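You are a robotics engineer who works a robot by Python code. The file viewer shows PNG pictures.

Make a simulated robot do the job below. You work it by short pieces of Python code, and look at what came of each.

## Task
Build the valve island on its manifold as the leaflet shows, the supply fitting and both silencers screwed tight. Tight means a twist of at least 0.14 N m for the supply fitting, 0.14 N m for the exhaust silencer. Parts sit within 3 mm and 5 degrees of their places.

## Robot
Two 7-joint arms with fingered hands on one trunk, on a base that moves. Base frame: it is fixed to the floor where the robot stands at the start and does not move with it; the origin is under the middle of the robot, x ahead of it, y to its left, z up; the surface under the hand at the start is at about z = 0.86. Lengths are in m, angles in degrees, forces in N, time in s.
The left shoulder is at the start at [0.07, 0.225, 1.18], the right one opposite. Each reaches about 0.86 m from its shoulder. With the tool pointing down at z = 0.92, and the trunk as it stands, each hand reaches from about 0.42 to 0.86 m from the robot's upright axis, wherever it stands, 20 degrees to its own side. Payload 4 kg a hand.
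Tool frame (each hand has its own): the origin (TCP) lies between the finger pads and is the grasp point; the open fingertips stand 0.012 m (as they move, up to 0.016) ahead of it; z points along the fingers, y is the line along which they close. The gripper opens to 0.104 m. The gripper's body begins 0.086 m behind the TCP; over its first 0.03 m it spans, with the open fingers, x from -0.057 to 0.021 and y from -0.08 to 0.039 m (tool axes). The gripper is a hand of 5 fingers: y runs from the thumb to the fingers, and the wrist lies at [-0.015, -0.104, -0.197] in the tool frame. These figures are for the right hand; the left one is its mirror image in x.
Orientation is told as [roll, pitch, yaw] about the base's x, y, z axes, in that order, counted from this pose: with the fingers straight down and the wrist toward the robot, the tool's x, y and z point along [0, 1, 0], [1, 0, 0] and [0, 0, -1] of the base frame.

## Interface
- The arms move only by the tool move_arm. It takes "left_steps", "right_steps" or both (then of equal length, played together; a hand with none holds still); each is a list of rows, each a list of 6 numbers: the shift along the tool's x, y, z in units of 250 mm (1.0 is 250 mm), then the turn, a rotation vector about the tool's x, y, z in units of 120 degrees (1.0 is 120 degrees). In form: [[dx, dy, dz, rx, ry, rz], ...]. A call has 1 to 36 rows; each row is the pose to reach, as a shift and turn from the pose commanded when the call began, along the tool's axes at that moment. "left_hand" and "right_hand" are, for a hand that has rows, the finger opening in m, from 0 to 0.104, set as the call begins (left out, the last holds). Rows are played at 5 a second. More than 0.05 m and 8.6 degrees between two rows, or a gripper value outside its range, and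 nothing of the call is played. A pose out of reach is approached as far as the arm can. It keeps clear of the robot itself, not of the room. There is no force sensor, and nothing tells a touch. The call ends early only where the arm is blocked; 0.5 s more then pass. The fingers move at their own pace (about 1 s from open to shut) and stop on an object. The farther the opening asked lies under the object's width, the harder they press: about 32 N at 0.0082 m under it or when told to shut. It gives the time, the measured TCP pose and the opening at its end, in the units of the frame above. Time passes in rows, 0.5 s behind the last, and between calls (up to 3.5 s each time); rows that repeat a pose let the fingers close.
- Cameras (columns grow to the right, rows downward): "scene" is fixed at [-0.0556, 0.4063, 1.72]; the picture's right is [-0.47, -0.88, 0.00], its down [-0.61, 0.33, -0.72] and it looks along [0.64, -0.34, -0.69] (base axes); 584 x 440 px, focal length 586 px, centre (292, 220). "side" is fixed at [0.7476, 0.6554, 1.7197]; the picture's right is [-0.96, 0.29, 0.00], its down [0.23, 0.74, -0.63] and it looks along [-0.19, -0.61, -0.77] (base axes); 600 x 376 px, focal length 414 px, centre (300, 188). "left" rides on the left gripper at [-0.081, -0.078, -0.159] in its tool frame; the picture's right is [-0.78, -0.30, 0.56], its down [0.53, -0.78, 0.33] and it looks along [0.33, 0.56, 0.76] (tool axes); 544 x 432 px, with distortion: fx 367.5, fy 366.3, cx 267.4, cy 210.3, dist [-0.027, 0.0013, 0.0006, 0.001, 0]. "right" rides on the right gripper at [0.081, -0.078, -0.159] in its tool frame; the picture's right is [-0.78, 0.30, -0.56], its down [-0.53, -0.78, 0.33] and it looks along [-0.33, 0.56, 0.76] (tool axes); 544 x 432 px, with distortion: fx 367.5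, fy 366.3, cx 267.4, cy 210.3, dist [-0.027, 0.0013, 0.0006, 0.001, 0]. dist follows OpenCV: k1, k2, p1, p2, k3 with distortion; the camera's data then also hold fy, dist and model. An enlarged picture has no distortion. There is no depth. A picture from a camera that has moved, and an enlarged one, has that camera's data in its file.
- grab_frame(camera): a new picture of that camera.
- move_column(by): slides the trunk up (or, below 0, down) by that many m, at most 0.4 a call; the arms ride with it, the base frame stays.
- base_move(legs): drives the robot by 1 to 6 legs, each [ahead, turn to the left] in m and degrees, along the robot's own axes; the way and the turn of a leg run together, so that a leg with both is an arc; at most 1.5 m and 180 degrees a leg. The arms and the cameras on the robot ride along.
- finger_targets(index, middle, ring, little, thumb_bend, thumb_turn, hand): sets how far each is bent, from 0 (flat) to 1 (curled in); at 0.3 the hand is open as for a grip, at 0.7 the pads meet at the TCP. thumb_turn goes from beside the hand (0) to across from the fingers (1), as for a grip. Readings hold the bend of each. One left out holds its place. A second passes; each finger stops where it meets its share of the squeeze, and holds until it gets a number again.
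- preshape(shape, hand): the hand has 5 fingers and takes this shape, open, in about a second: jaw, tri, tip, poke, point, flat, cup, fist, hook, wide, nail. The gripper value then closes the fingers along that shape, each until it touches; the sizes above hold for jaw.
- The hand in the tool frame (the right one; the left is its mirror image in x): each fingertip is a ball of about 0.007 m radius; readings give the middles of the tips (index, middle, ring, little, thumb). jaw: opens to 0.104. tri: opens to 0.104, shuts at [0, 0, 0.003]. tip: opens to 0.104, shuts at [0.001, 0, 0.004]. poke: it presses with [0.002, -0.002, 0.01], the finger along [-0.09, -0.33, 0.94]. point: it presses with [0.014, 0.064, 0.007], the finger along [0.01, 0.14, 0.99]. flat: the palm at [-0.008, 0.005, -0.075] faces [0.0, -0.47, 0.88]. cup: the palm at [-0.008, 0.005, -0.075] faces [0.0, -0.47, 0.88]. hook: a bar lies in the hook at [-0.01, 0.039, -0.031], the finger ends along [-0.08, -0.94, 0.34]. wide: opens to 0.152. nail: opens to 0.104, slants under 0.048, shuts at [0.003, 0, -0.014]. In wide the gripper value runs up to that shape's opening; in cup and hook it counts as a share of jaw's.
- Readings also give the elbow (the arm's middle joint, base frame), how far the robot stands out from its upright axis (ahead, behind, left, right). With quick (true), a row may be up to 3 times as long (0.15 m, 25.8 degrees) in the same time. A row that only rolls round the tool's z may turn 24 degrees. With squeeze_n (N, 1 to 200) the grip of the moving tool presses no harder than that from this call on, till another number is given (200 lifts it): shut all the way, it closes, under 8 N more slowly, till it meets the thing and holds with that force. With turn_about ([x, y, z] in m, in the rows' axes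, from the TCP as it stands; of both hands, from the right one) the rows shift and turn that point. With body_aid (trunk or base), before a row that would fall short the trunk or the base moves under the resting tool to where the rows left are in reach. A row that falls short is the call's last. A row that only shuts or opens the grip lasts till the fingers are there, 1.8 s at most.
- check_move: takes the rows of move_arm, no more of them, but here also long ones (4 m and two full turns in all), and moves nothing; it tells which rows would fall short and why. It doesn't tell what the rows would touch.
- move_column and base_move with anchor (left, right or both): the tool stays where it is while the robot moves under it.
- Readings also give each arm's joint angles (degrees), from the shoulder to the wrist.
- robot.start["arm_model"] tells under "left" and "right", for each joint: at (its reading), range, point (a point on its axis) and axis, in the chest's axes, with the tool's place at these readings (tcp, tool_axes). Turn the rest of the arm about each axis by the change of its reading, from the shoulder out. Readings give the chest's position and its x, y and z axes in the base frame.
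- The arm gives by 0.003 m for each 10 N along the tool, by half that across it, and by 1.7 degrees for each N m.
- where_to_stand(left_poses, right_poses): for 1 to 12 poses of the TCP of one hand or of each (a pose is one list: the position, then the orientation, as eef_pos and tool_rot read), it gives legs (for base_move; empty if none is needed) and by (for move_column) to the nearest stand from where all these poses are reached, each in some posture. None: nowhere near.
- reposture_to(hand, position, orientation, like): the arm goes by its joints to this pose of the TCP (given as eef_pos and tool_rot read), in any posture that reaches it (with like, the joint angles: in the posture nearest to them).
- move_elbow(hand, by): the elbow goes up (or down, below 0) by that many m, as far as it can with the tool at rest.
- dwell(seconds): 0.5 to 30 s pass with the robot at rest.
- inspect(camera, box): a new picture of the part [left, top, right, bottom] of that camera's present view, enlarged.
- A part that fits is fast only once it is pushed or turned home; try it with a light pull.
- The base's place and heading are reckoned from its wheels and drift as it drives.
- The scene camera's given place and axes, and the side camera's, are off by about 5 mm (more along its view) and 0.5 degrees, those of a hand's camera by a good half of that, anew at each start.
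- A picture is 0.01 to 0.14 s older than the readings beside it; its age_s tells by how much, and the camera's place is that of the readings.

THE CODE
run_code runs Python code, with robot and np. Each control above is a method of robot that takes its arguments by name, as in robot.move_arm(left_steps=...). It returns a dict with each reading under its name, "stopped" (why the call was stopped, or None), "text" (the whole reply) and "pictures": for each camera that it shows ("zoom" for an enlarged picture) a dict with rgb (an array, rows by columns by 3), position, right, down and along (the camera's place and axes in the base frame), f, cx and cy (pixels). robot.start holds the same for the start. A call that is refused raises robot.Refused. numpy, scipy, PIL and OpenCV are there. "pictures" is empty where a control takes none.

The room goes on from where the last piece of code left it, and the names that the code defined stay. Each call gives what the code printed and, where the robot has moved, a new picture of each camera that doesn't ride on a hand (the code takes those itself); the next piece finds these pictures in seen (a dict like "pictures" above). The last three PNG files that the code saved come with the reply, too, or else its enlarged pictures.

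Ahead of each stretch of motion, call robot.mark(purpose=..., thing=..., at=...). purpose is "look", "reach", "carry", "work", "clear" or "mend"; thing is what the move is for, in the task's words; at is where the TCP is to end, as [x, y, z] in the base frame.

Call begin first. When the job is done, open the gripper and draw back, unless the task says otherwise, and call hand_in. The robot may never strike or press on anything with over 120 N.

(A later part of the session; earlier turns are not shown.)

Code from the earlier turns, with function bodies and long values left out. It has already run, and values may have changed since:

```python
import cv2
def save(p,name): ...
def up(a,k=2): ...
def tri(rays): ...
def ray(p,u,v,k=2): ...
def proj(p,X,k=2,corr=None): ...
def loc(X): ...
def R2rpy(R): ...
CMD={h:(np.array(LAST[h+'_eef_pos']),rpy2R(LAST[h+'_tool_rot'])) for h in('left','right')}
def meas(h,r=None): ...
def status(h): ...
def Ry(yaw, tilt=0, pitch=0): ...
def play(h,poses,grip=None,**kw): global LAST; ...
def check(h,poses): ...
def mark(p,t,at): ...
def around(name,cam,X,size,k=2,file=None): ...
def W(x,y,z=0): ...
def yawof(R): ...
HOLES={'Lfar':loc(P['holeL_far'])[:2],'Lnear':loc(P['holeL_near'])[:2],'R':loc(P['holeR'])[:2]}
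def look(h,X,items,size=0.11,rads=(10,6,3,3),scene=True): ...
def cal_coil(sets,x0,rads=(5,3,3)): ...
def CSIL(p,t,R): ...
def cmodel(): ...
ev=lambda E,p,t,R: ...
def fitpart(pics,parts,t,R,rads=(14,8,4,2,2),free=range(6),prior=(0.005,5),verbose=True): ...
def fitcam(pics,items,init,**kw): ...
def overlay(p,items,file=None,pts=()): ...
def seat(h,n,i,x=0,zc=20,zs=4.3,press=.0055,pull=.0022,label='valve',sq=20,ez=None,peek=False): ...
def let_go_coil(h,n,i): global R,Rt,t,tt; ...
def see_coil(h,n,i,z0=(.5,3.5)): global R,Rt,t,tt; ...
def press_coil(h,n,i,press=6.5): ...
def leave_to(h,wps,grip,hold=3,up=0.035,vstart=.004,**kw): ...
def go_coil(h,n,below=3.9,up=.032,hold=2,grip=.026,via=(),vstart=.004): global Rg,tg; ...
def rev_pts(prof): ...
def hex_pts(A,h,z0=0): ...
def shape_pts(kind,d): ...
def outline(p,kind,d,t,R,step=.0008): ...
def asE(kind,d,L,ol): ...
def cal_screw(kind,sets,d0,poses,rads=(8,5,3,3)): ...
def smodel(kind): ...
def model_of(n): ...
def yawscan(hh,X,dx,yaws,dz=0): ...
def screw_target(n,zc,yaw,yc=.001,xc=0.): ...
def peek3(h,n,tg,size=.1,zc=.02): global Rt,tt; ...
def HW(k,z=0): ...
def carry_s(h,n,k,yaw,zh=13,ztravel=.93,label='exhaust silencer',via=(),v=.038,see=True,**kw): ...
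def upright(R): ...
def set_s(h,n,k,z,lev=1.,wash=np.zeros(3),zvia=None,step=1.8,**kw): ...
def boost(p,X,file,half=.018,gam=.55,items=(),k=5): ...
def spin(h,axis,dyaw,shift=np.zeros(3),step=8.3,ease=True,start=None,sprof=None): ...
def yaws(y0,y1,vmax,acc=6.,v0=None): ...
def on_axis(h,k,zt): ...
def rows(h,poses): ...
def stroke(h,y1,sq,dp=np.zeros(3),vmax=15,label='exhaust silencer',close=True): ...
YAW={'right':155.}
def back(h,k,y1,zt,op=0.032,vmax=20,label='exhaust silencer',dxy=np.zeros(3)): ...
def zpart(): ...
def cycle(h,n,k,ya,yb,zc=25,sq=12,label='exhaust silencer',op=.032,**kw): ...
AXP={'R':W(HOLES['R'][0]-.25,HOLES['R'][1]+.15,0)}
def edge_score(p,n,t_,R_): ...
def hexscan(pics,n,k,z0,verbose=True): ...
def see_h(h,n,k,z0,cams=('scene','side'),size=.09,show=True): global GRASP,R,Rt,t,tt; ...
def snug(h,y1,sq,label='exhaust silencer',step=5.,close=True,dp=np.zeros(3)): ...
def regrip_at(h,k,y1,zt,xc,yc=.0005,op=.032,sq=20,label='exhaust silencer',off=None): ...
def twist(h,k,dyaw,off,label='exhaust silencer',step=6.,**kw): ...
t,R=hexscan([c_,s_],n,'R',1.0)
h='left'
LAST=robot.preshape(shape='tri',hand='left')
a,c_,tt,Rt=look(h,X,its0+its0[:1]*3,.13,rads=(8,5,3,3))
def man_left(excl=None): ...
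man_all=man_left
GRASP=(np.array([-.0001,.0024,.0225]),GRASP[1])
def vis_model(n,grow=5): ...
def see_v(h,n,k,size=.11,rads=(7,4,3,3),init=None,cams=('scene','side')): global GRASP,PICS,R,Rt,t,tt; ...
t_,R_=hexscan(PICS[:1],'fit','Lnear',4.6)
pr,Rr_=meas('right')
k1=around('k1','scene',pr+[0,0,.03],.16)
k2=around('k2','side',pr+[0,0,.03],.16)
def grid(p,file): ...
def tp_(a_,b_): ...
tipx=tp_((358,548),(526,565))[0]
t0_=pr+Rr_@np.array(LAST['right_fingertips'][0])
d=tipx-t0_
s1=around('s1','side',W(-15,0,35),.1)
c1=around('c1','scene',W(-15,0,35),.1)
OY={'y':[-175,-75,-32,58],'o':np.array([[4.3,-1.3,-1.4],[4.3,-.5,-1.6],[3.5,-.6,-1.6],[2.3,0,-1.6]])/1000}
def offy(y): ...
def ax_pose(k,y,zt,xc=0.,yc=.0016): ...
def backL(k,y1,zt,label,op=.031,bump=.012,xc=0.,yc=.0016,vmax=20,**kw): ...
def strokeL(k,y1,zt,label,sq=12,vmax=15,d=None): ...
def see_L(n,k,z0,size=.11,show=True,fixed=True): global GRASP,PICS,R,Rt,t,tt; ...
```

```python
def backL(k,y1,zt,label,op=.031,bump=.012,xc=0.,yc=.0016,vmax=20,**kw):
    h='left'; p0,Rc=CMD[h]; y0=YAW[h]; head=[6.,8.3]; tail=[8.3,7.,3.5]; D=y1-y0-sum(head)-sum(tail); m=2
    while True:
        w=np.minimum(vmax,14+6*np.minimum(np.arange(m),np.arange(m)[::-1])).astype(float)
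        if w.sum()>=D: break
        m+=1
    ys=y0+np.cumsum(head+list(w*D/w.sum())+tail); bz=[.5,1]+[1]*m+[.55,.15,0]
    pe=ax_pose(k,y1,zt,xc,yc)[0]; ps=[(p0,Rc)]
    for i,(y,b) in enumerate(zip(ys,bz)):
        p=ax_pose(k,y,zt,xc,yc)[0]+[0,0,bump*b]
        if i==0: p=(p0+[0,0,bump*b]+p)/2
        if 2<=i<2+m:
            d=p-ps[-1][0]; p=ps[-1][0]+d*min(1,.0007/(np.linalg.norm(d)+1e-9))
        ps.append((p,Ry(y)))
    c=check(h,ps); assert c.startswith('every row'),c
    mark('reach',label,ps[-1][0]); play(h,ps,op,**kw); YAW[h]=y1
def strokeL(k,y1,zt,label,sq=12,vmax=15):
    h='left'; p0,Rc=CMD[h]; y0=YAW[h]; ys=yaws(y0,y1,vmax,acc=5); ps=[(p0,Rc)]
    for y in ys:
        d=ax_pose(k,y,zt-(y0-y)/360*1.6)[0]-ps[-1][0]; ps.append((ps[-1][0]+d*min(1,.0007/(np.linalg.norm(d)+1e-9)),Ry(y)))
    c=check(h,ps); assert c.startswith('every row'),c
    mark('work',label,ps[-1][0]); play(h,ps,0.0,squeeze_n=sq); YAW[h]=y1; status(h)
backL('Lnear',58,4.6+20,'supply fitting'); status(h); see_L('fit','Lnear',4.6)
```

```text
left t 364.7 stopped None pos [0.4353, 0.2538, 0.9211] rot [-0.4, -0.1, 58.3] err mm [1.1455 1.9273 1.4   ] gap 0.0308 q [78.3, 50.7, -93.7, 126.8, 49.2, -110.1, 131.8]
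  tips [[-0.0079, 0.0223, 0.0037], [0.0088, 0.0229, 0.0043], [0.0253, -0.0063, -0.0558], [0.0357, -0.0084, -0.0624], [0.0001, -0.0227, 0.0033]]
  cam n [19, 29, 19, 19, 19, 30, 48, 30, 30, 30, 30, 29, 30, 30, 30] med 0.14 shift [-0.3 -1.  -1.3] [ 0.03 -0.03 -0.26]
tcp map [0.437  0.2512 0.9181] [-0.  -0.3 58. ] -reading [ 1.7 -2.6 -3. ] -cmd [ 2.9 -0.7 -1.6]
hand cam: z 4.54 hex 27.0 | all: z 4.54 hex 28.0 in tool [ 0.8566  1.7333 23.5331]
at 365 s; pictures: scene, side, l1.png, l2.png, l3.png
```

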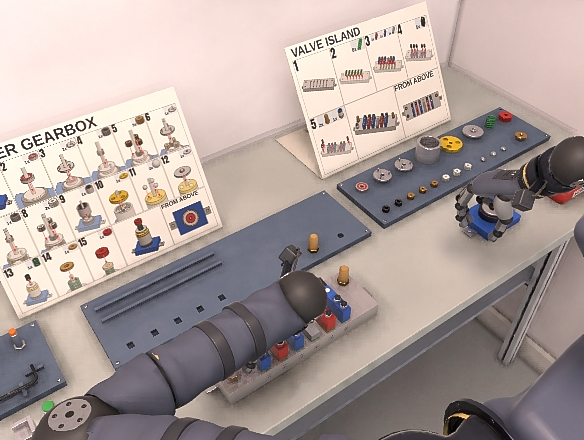

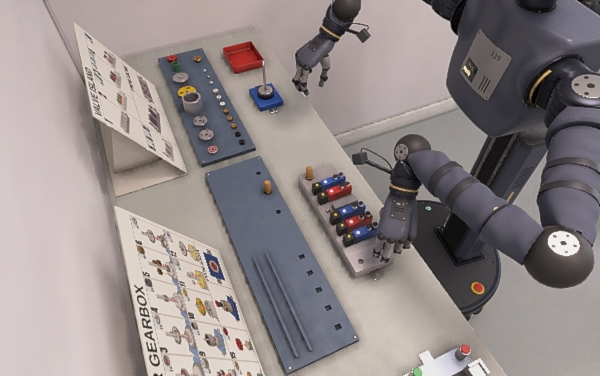

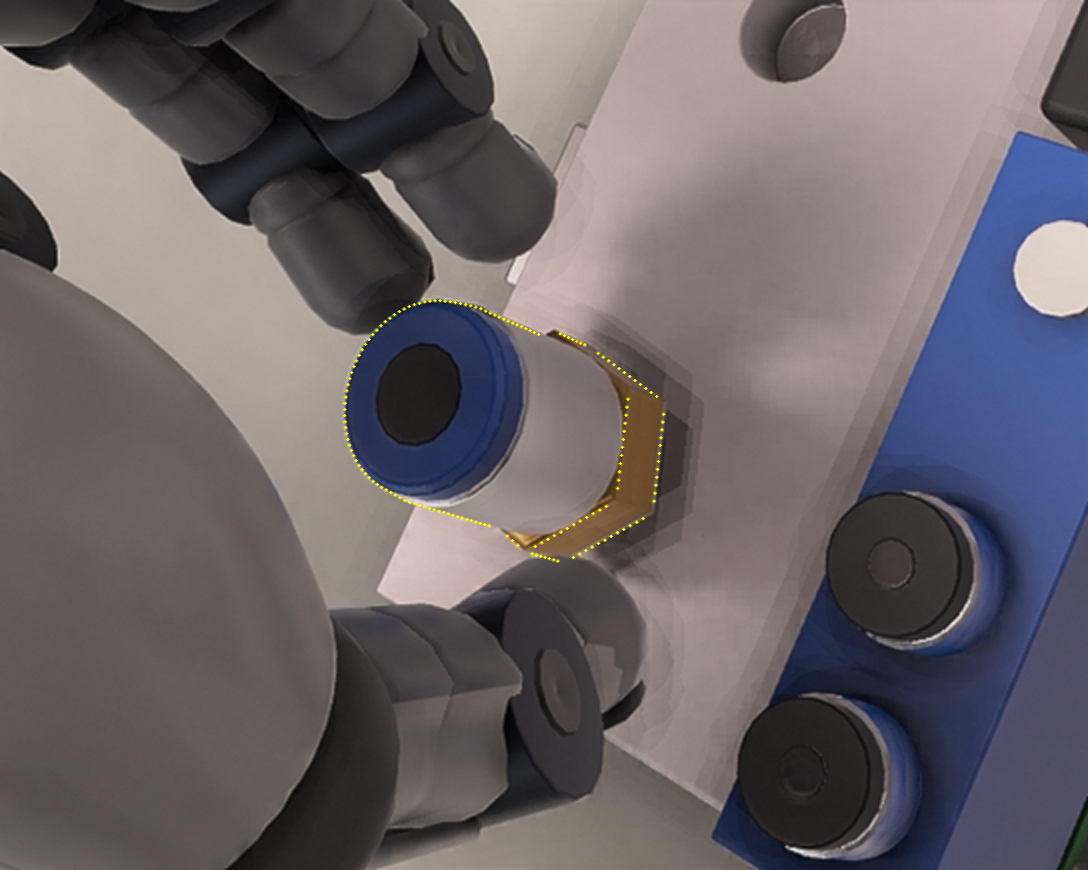

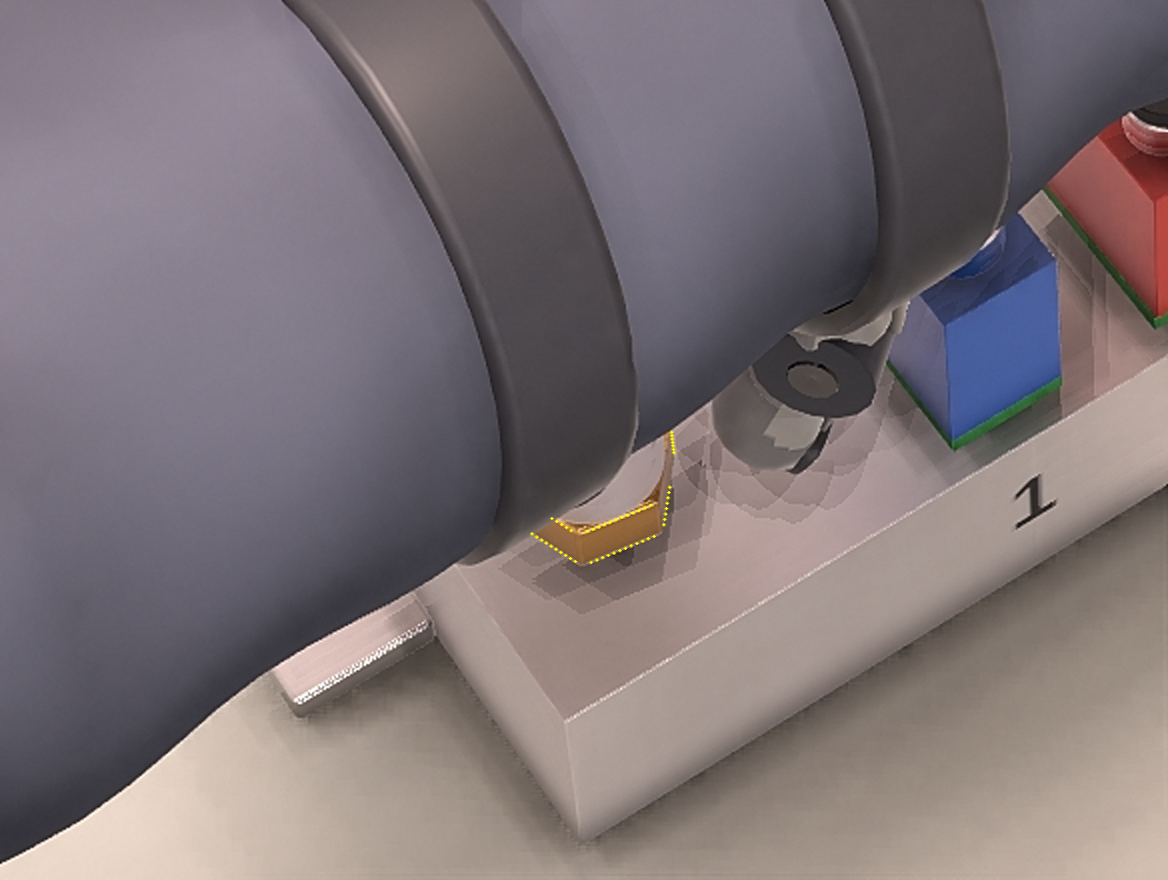

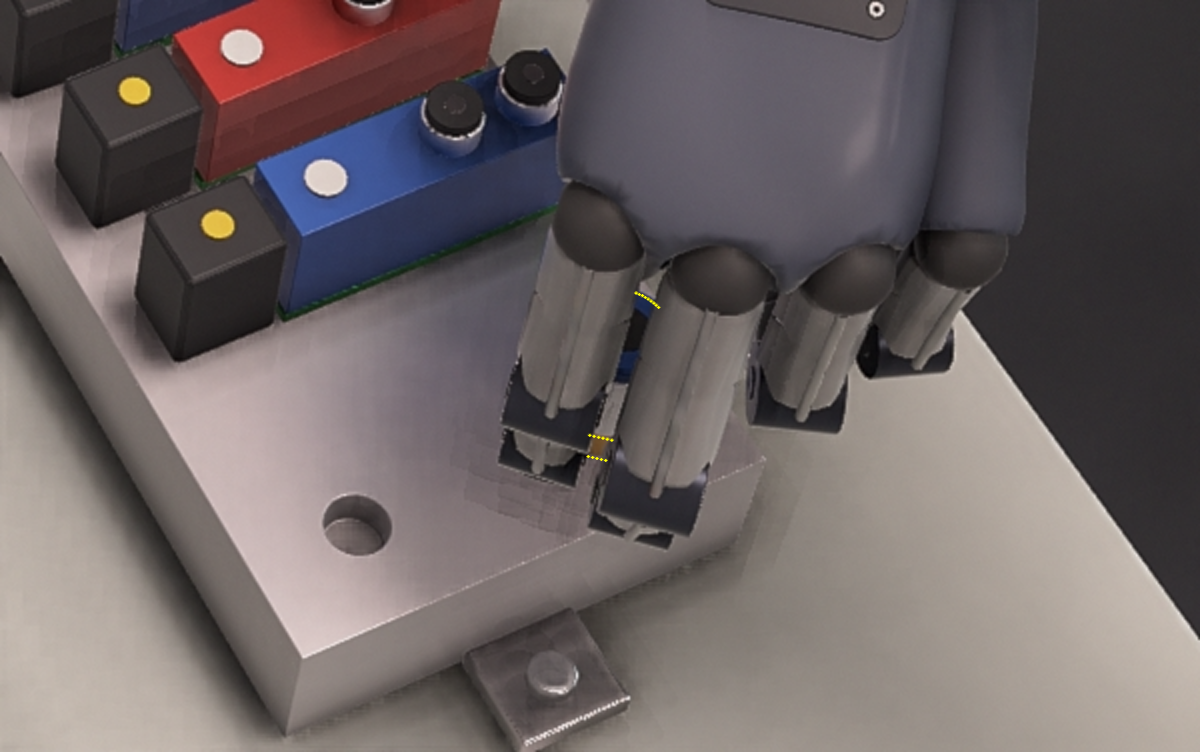

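```python
TOT={'fit':229.}
def cycleL(n,k,label,zc,yb=-177,ya=58,sq=12,pitch=1.68,**kw):
    z0=zpart(); hx=yawof(R); D=YAW['left']-yb
    strokeL(k,yb,z0+zc,label,sq=sq); z1=z0-(D-10)/360*pitch
    backL(k,ya,z1+zc,label,**kw); see_L(n,k,z1)
    tn=(hx-yawof(R)-(D-10)+30)%60-30+(D-10); TOT[n]+=tn
    print('=== turned',round(tn,1),'of',D,'total',round(TOT[n]),'dz',round(zpart()-z0,2),'z',round(zpart(),2)); return tn-D
for i in range(2):
    s_l=cycleL('fit','Lnear','supply fitting',20)
    if s_l<-22: break
```

```text
left t 369.6 stopped None pos [0.4343, 0.2563, 0.9183] rot [0.0, -0.1, -176.8] err mm [-0.3002  1.6867 -0.0967] gap 0.0133 q [86.9, 44.4, -100.0, 87.6, 115.1, -103.5, -132.8]
  tips [[-0.0089, 0.0099, 0.0026], [0.0087, 0.0125, 0.0043], [0.0252, -0.0052, -0.0654], [0.0364, -0.0062, -0.0705], [-0.0002, -0.0152, 0.0021]]
  cam n [20, 25, 20, 20, 20, 30, 44, 30, 30, 30, 30, 25, 30, 30, 30] med 0.17 shift [-1.   0.  -0.1] [ 0.05 -0.03 -0.32]
tcp map [0.4373 0.2509 0.9157] [ 0.1 -0.2 58. ] -reading [ 0.9 -1.8 -2.3] -cmd [ 3.2 -1.  -2.9]
hand cam: z 3.47 hex 34.4 | all: z 3.48 hex 36.8 in tool [ 1.2643  1.9227 22.2695]
=== turned 231.2 of 235 total 460 dz -1.07 z 3.48
left t 379.5 stopped None pos [0.4345, 0.2568, 0.9158] rot [0.2, 0.4, -176.7] err mm [-0.1002  2.1867 -1.5308] gap 0.0129 q [89.2, 44.5, -102.2, 88.1, 116.5, -102.7, -133.2]
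  tips [[-0.009, 0.0086, 0.004], [0.0085, 0.0141, 0.0027], [0.0244, -0.004, -0.0647], [0.0369, -0.0063, -0.0703], [-0.0004, -0.0153, 0.0016]]
  cam n [21, 26, 21, 21, 21, 25, 42, 25, 25, 25, 30, 28, 30, 30, 30] med 0.13 shift [-1.  -0.4 -0.8] [ 0.03 -0.   -0.25]
tcp map [0.4372 0.2515 0.9142] [ 0.4 -0.2 57.9] -reading [ 0.7 -2.3 -2.9] -cmd [ 3.  -0.3 -3.4]
hand cam: z 2.30 hex 51.2 | all: z 2.39 hex 50.6 in tool [ 0.6226  1.4543 21.7682]
=== turned 226.1 of 235 total 686 dz -1.08 z 2.39
at 384 s; pictures: scene, side, l1.png, l2.png, l3.png
```

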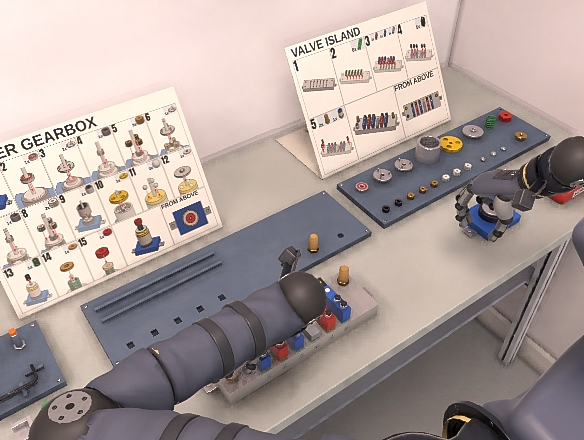

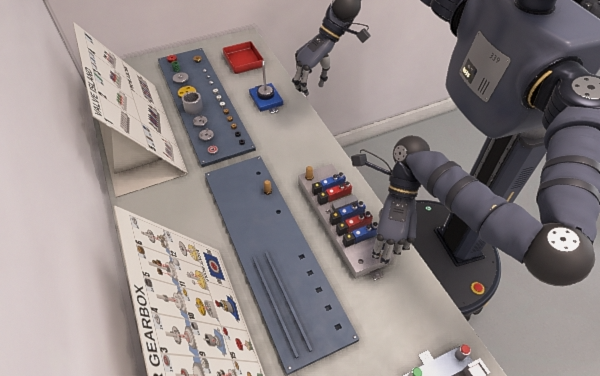

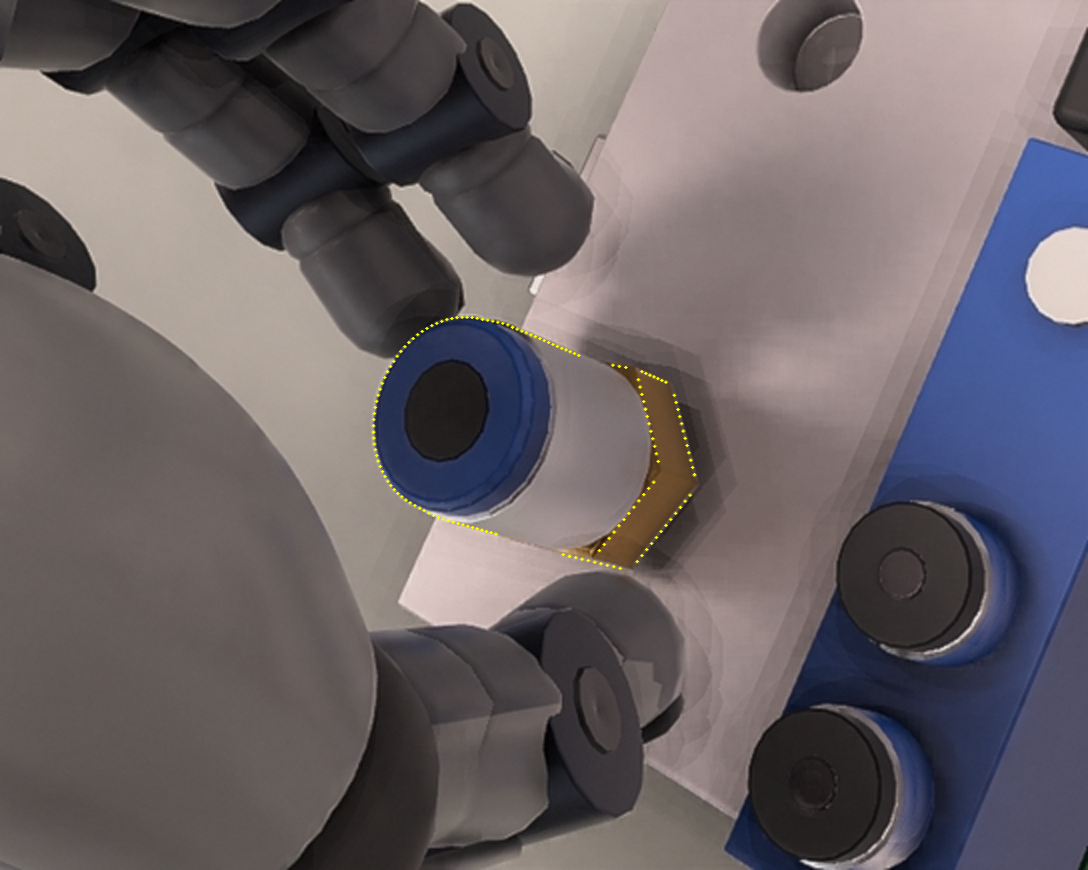

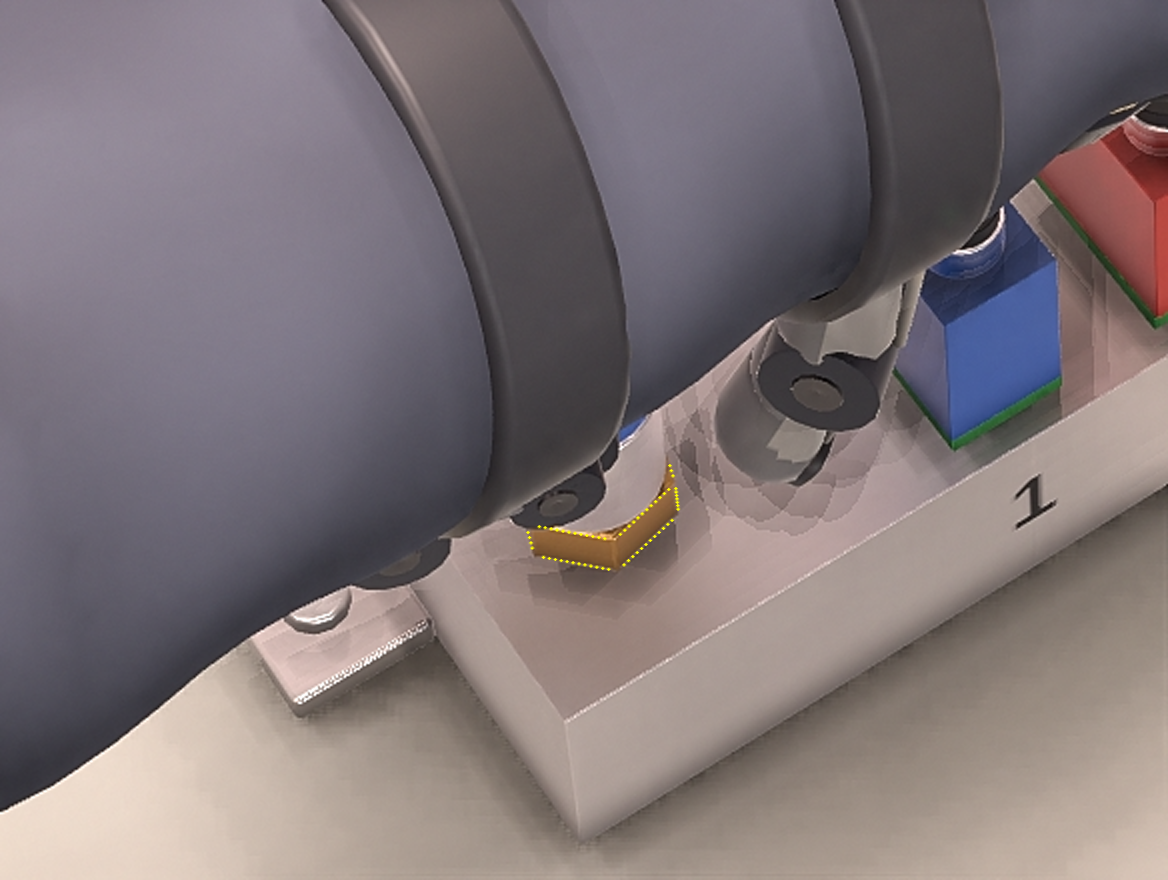

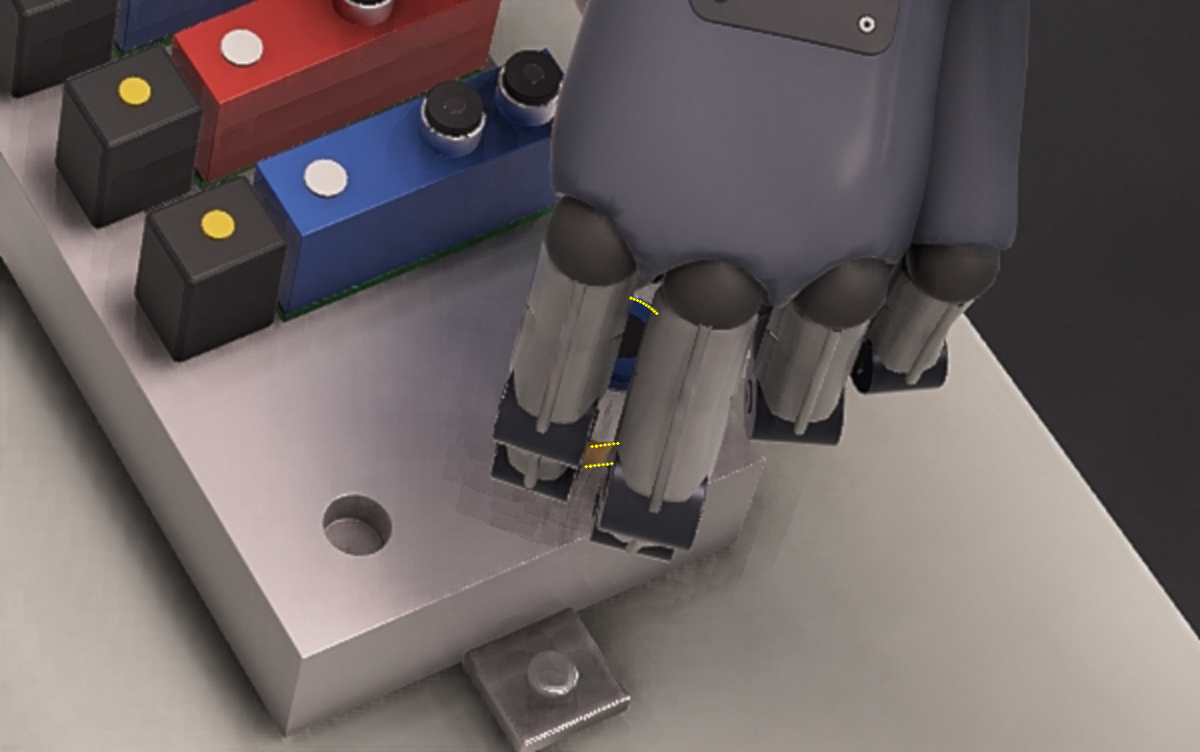

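```python
OY['o']=np.array([[2.7,-.3,-2.0],[3.7,-.5,-2.0],[3.4,-.6,-2.0],[3.0,-.6,-2.7]])/1000
s_l=cycleL('fit','Lnear','supply fitting',20.5)
```

```text
left t 389.4 stopped None pos [0.437, 0.2566, 0.9163] rot [0.0, -0.1, -176.9] err mm [ 0.7998  2.9867 -1.05  ] gap 0.0112 q [89.5, 43.9, -103.1, 87.5, 117.0, -102.6, -133.4]
  tips [[-0.009, 0.01, 0.0037], [0.0093, 0.0135, 0.0047], [0.0256, -0.0054, -0.0649], [0.037, -0.0053, -0.0713], [-0.0013, -0.0131, 0.0022]]
  cam n [20, 27, 20, 20, 20, 30, 46, 30, 30, 30, 30, 27, 30, 30, 30] med 0.17 shift [ 0.1 -0.6 -0.4] [-0.   -0.07 -0.25]
tcp map [0.437  0.2515 0.916 ] [ 0.  -0.1 58.2] -reading [ 1.5 -2.6 -2.8] -cmd [ 3.5 -1.  -2.1]
hand cam: z 1.27 hex 59.4 | all: z 1.34 hex 59.3 in tool [ 0.6498  1.6037 24.6488]
=== turned 231.3 of 235 total 918 dz -1.06 z 1.34
at 394 s; pictures: scene, side, l1.png, l2.png, l3.png
```

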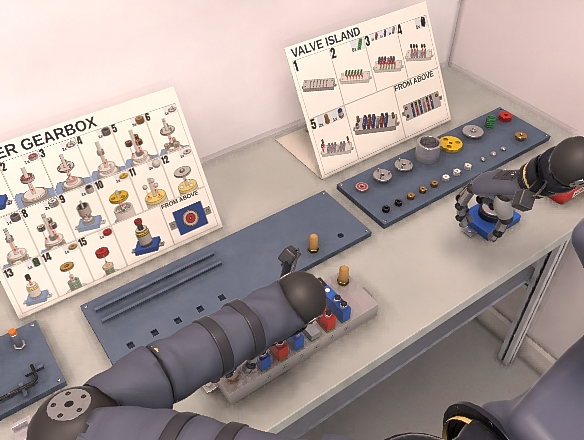

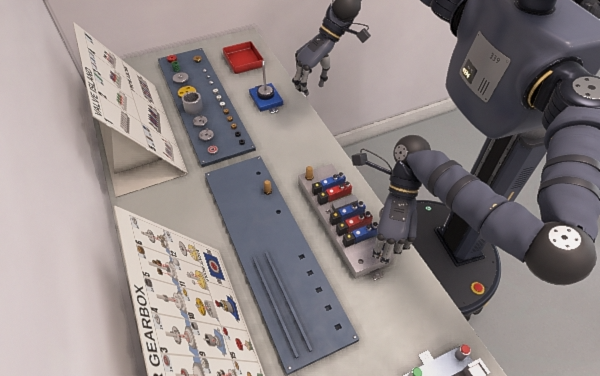

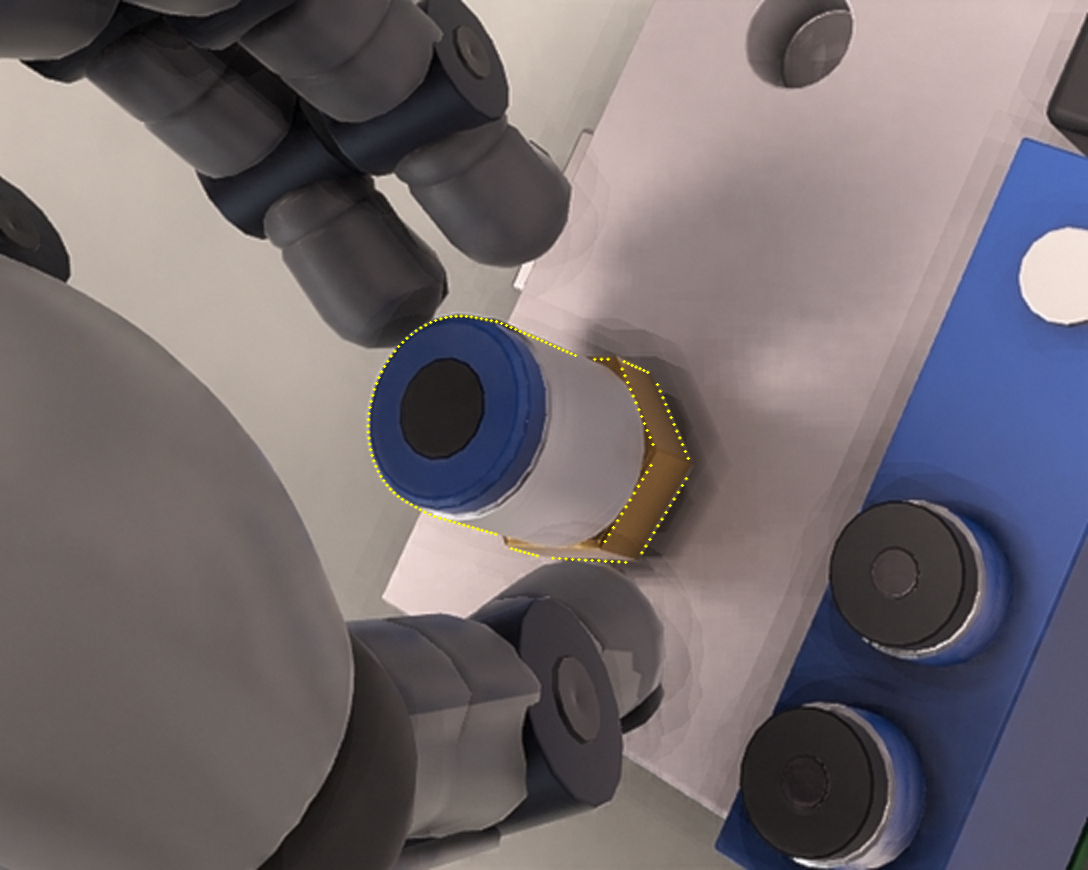

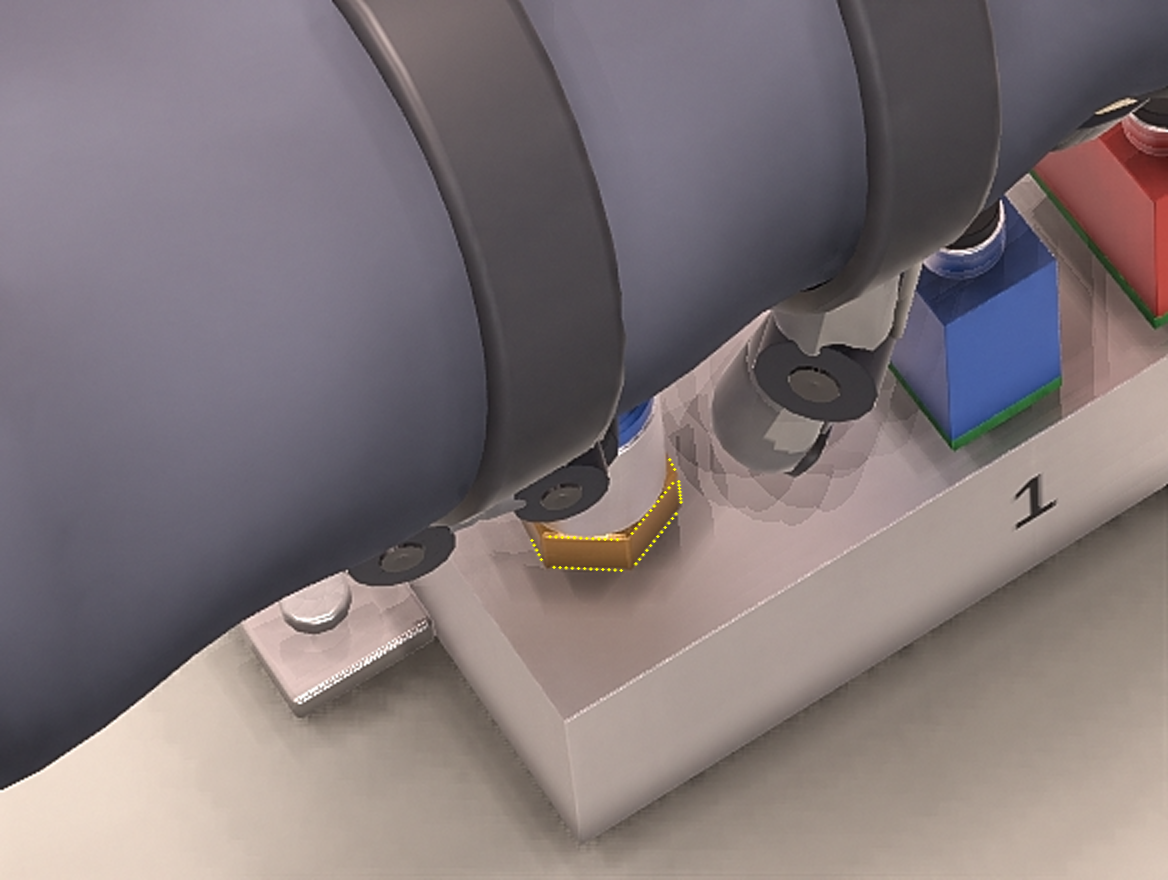

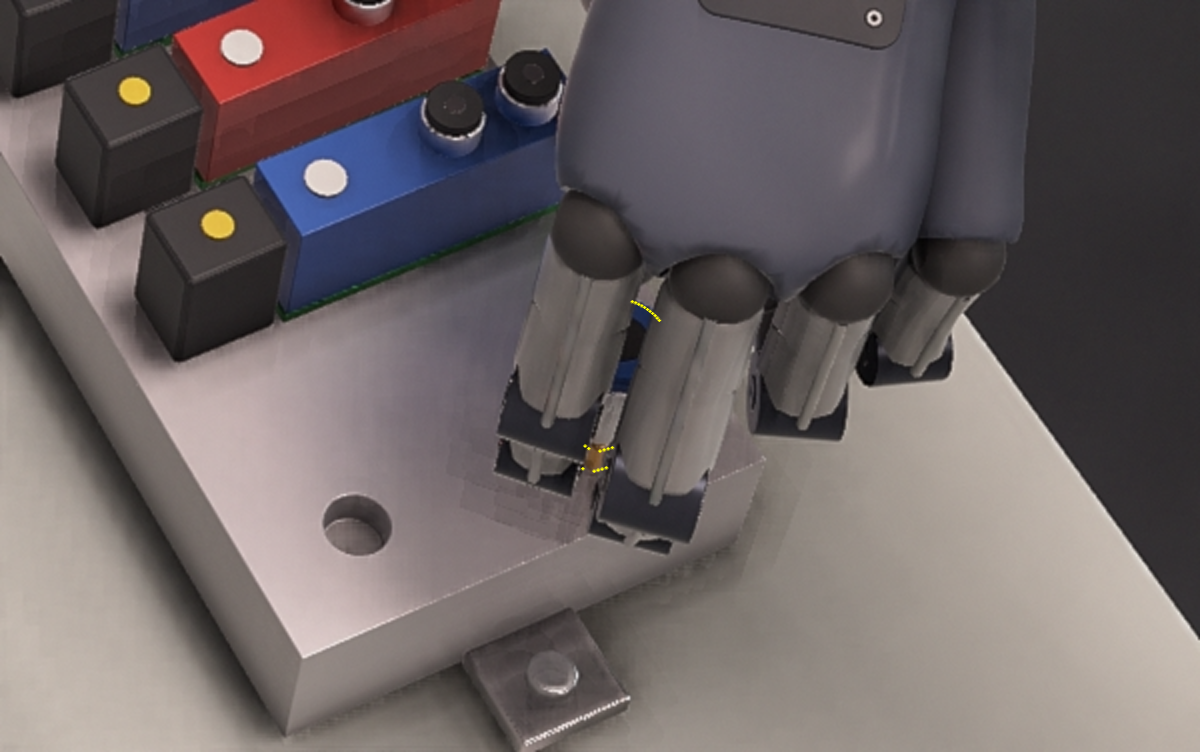

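```python
hx=yawof(R); strokeL('Lnear',-92,1.34+20.5,'supply fitting',sq=12,vmax=13); see_L('fit','Lnear',0.8)
print('turned mod 60',(hx-yawof(R))%60)
```

```text
left t 398.4 stopped None pos [0.435, 0.2564, 0.9184] rot [0.4, -0.6, -92.0] err mm [1.1717 1.1054 1.7267] gap 0.0126 q [89.7, 68.2, -104.5, 104.1, 122.4, -57.8, -70.6]
  tips [[-0.0093, 0.0118, 0.0039], [0.0098, 0.0134, 0.0039], [0.025, -0.0051, -0.0658], [0.0373, -0.0042, -0.071], [-0.0008, -0.0137, 0.0019]]
  cam n [28, 32, 18] med 0.18 shift [1.1 0.5 0.1] [ 0.04 -0.03 -0.21]
tcp map [0.4375 0.2547 0.916 ] [  0.2  -0.3 -92.2] -reading [ 2.5 -1.7 -2.4] -cmd [ 3.6 -0.6 -0.7]
hand cam: z 1.17 hex 43.0 | all: z 1.04 hex 42.7 in tool [-0.1713  1.3994 24.9623]
turned mod 60 16.607122080836945
at 398 s; pictures: scene, side, l1.png, l2.png, l3.png
```

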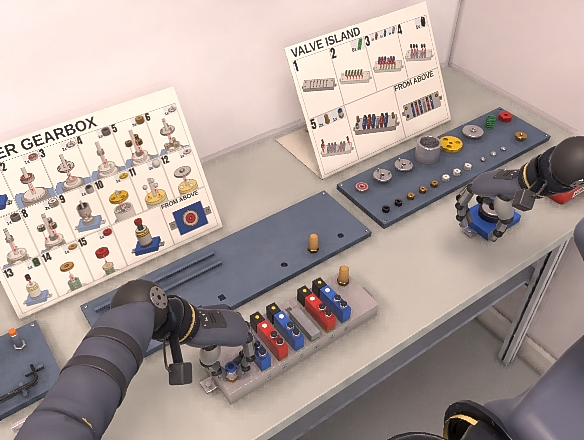

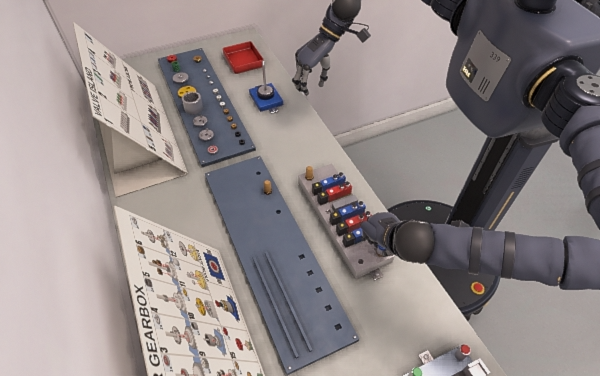

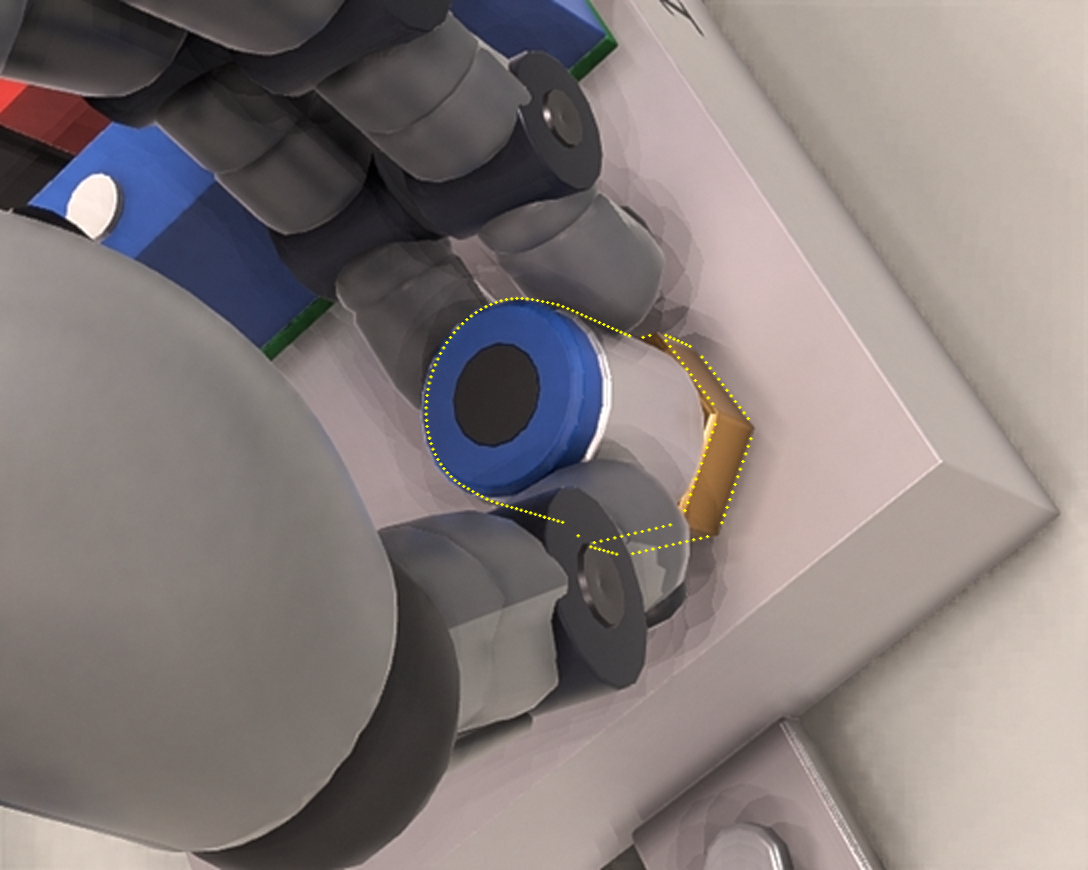

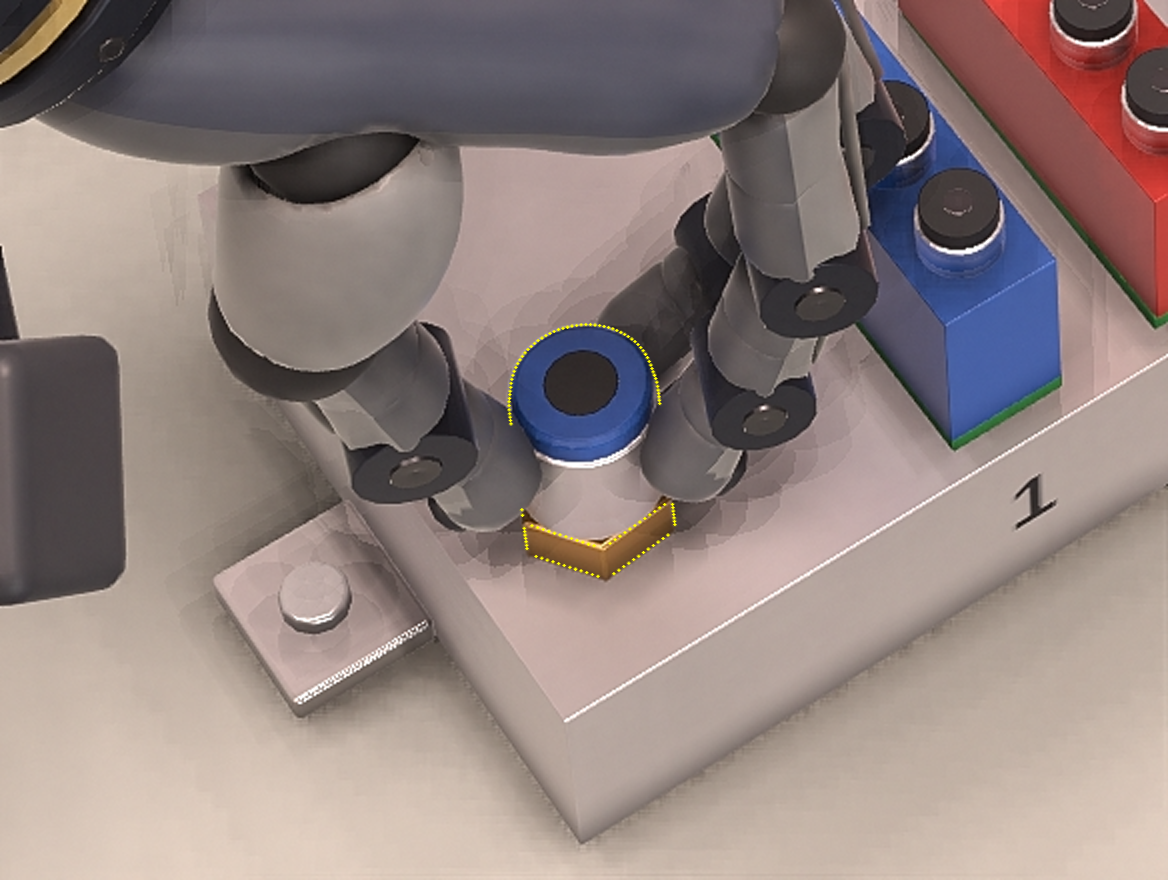

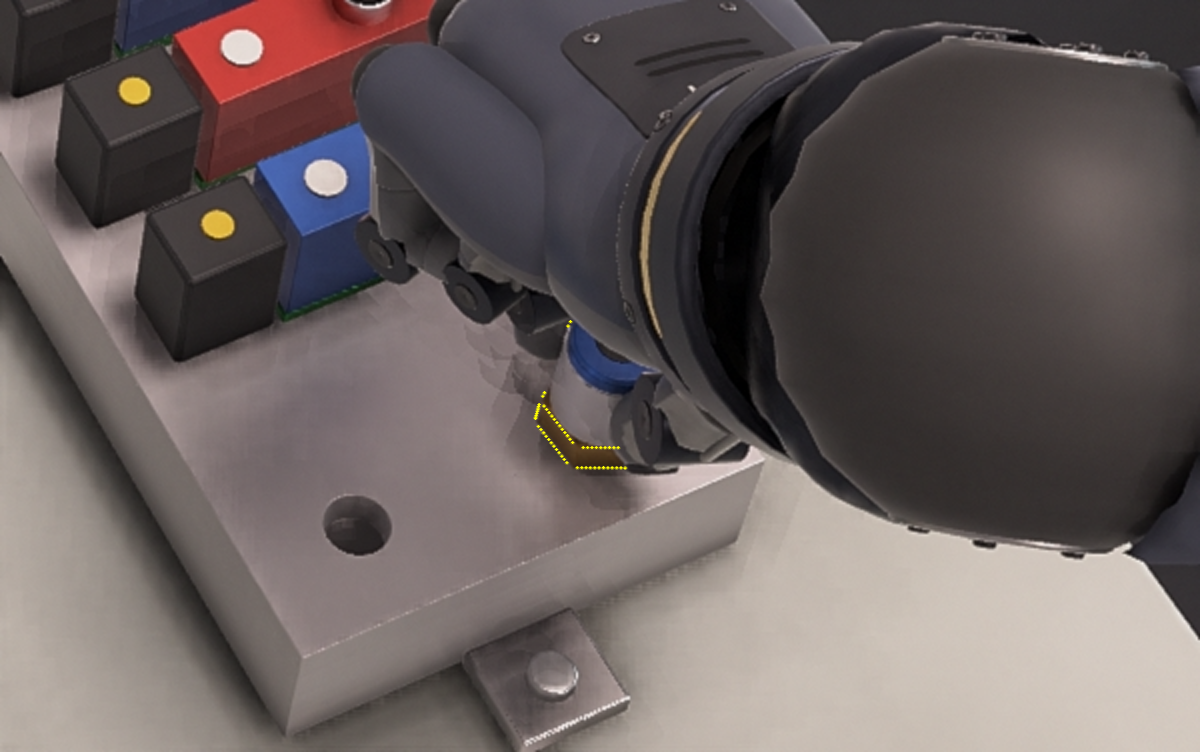

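```python
def moreL(k,dy,label,step=8.,**kw):
    h='left'; p0,Rc=CMD[h]; y0=YAW[h]; ax=AXP[k]-offy(y0); ps=spin(h,ax,dy,shift=-(offy(y0+dy)-offy(y0)),step=step,ease=False)
    c=check(h,ps); assert c.startswith('every row'),c
    mark('work',label,ps[-1][0]); play(h,ps,**kw); YAW[h]=y0+dy; status(h); print(LAST['left_bend'])
hx=yawof(R); moreL('Lnear',-40,'supply fitting'); see_L('fit','Lnear',0.8); print('turned mod 60',(hx-yawof(R))%60)
```

```text
left t 399.8 stopped None pos [0.4366, 0.255, 0.9173] rot [0.1, 0.1, -131.7] err mm [1.357  0.1954 0.6267] gap 0.013 q [87.2, 55.4, -101.2, 91.2, 125.2, -82.4, -102.6]
  tips [[-0.0102, 0.0137, 0.0036], [0.0088, 0.0099, 0.0049], [0.025, -0.0051, -0.0658], [0.0373, -0.0042, -0.071], [0.0013, -0.0136, 0.0023]]
[0.65, 0.67, 1.0, 1.0, 0.64, 1.0]
  cam n [45, 33, 50, 33, 33, 33, 9] med 0.14 shift [1.8 0.1 0.3] [-0.03 -0.12 -0.34]
tcp map [0.4401 0.2531 0.9151] [  -0.2    0.2 -132. ] -reading [ 3.5 -1.9 -2.2] -cmd [ 4.9 -1.7 -1.6]
hand cam: z 0.90 hex 26.1 | all: z 0.68 hex 26.9 in tool [-2.1092  1.8665 24.4448]
turned mod 60 15.810588290490116
at 400 s; pictures: scene, side, l1.png, l2.png, l3.png
```

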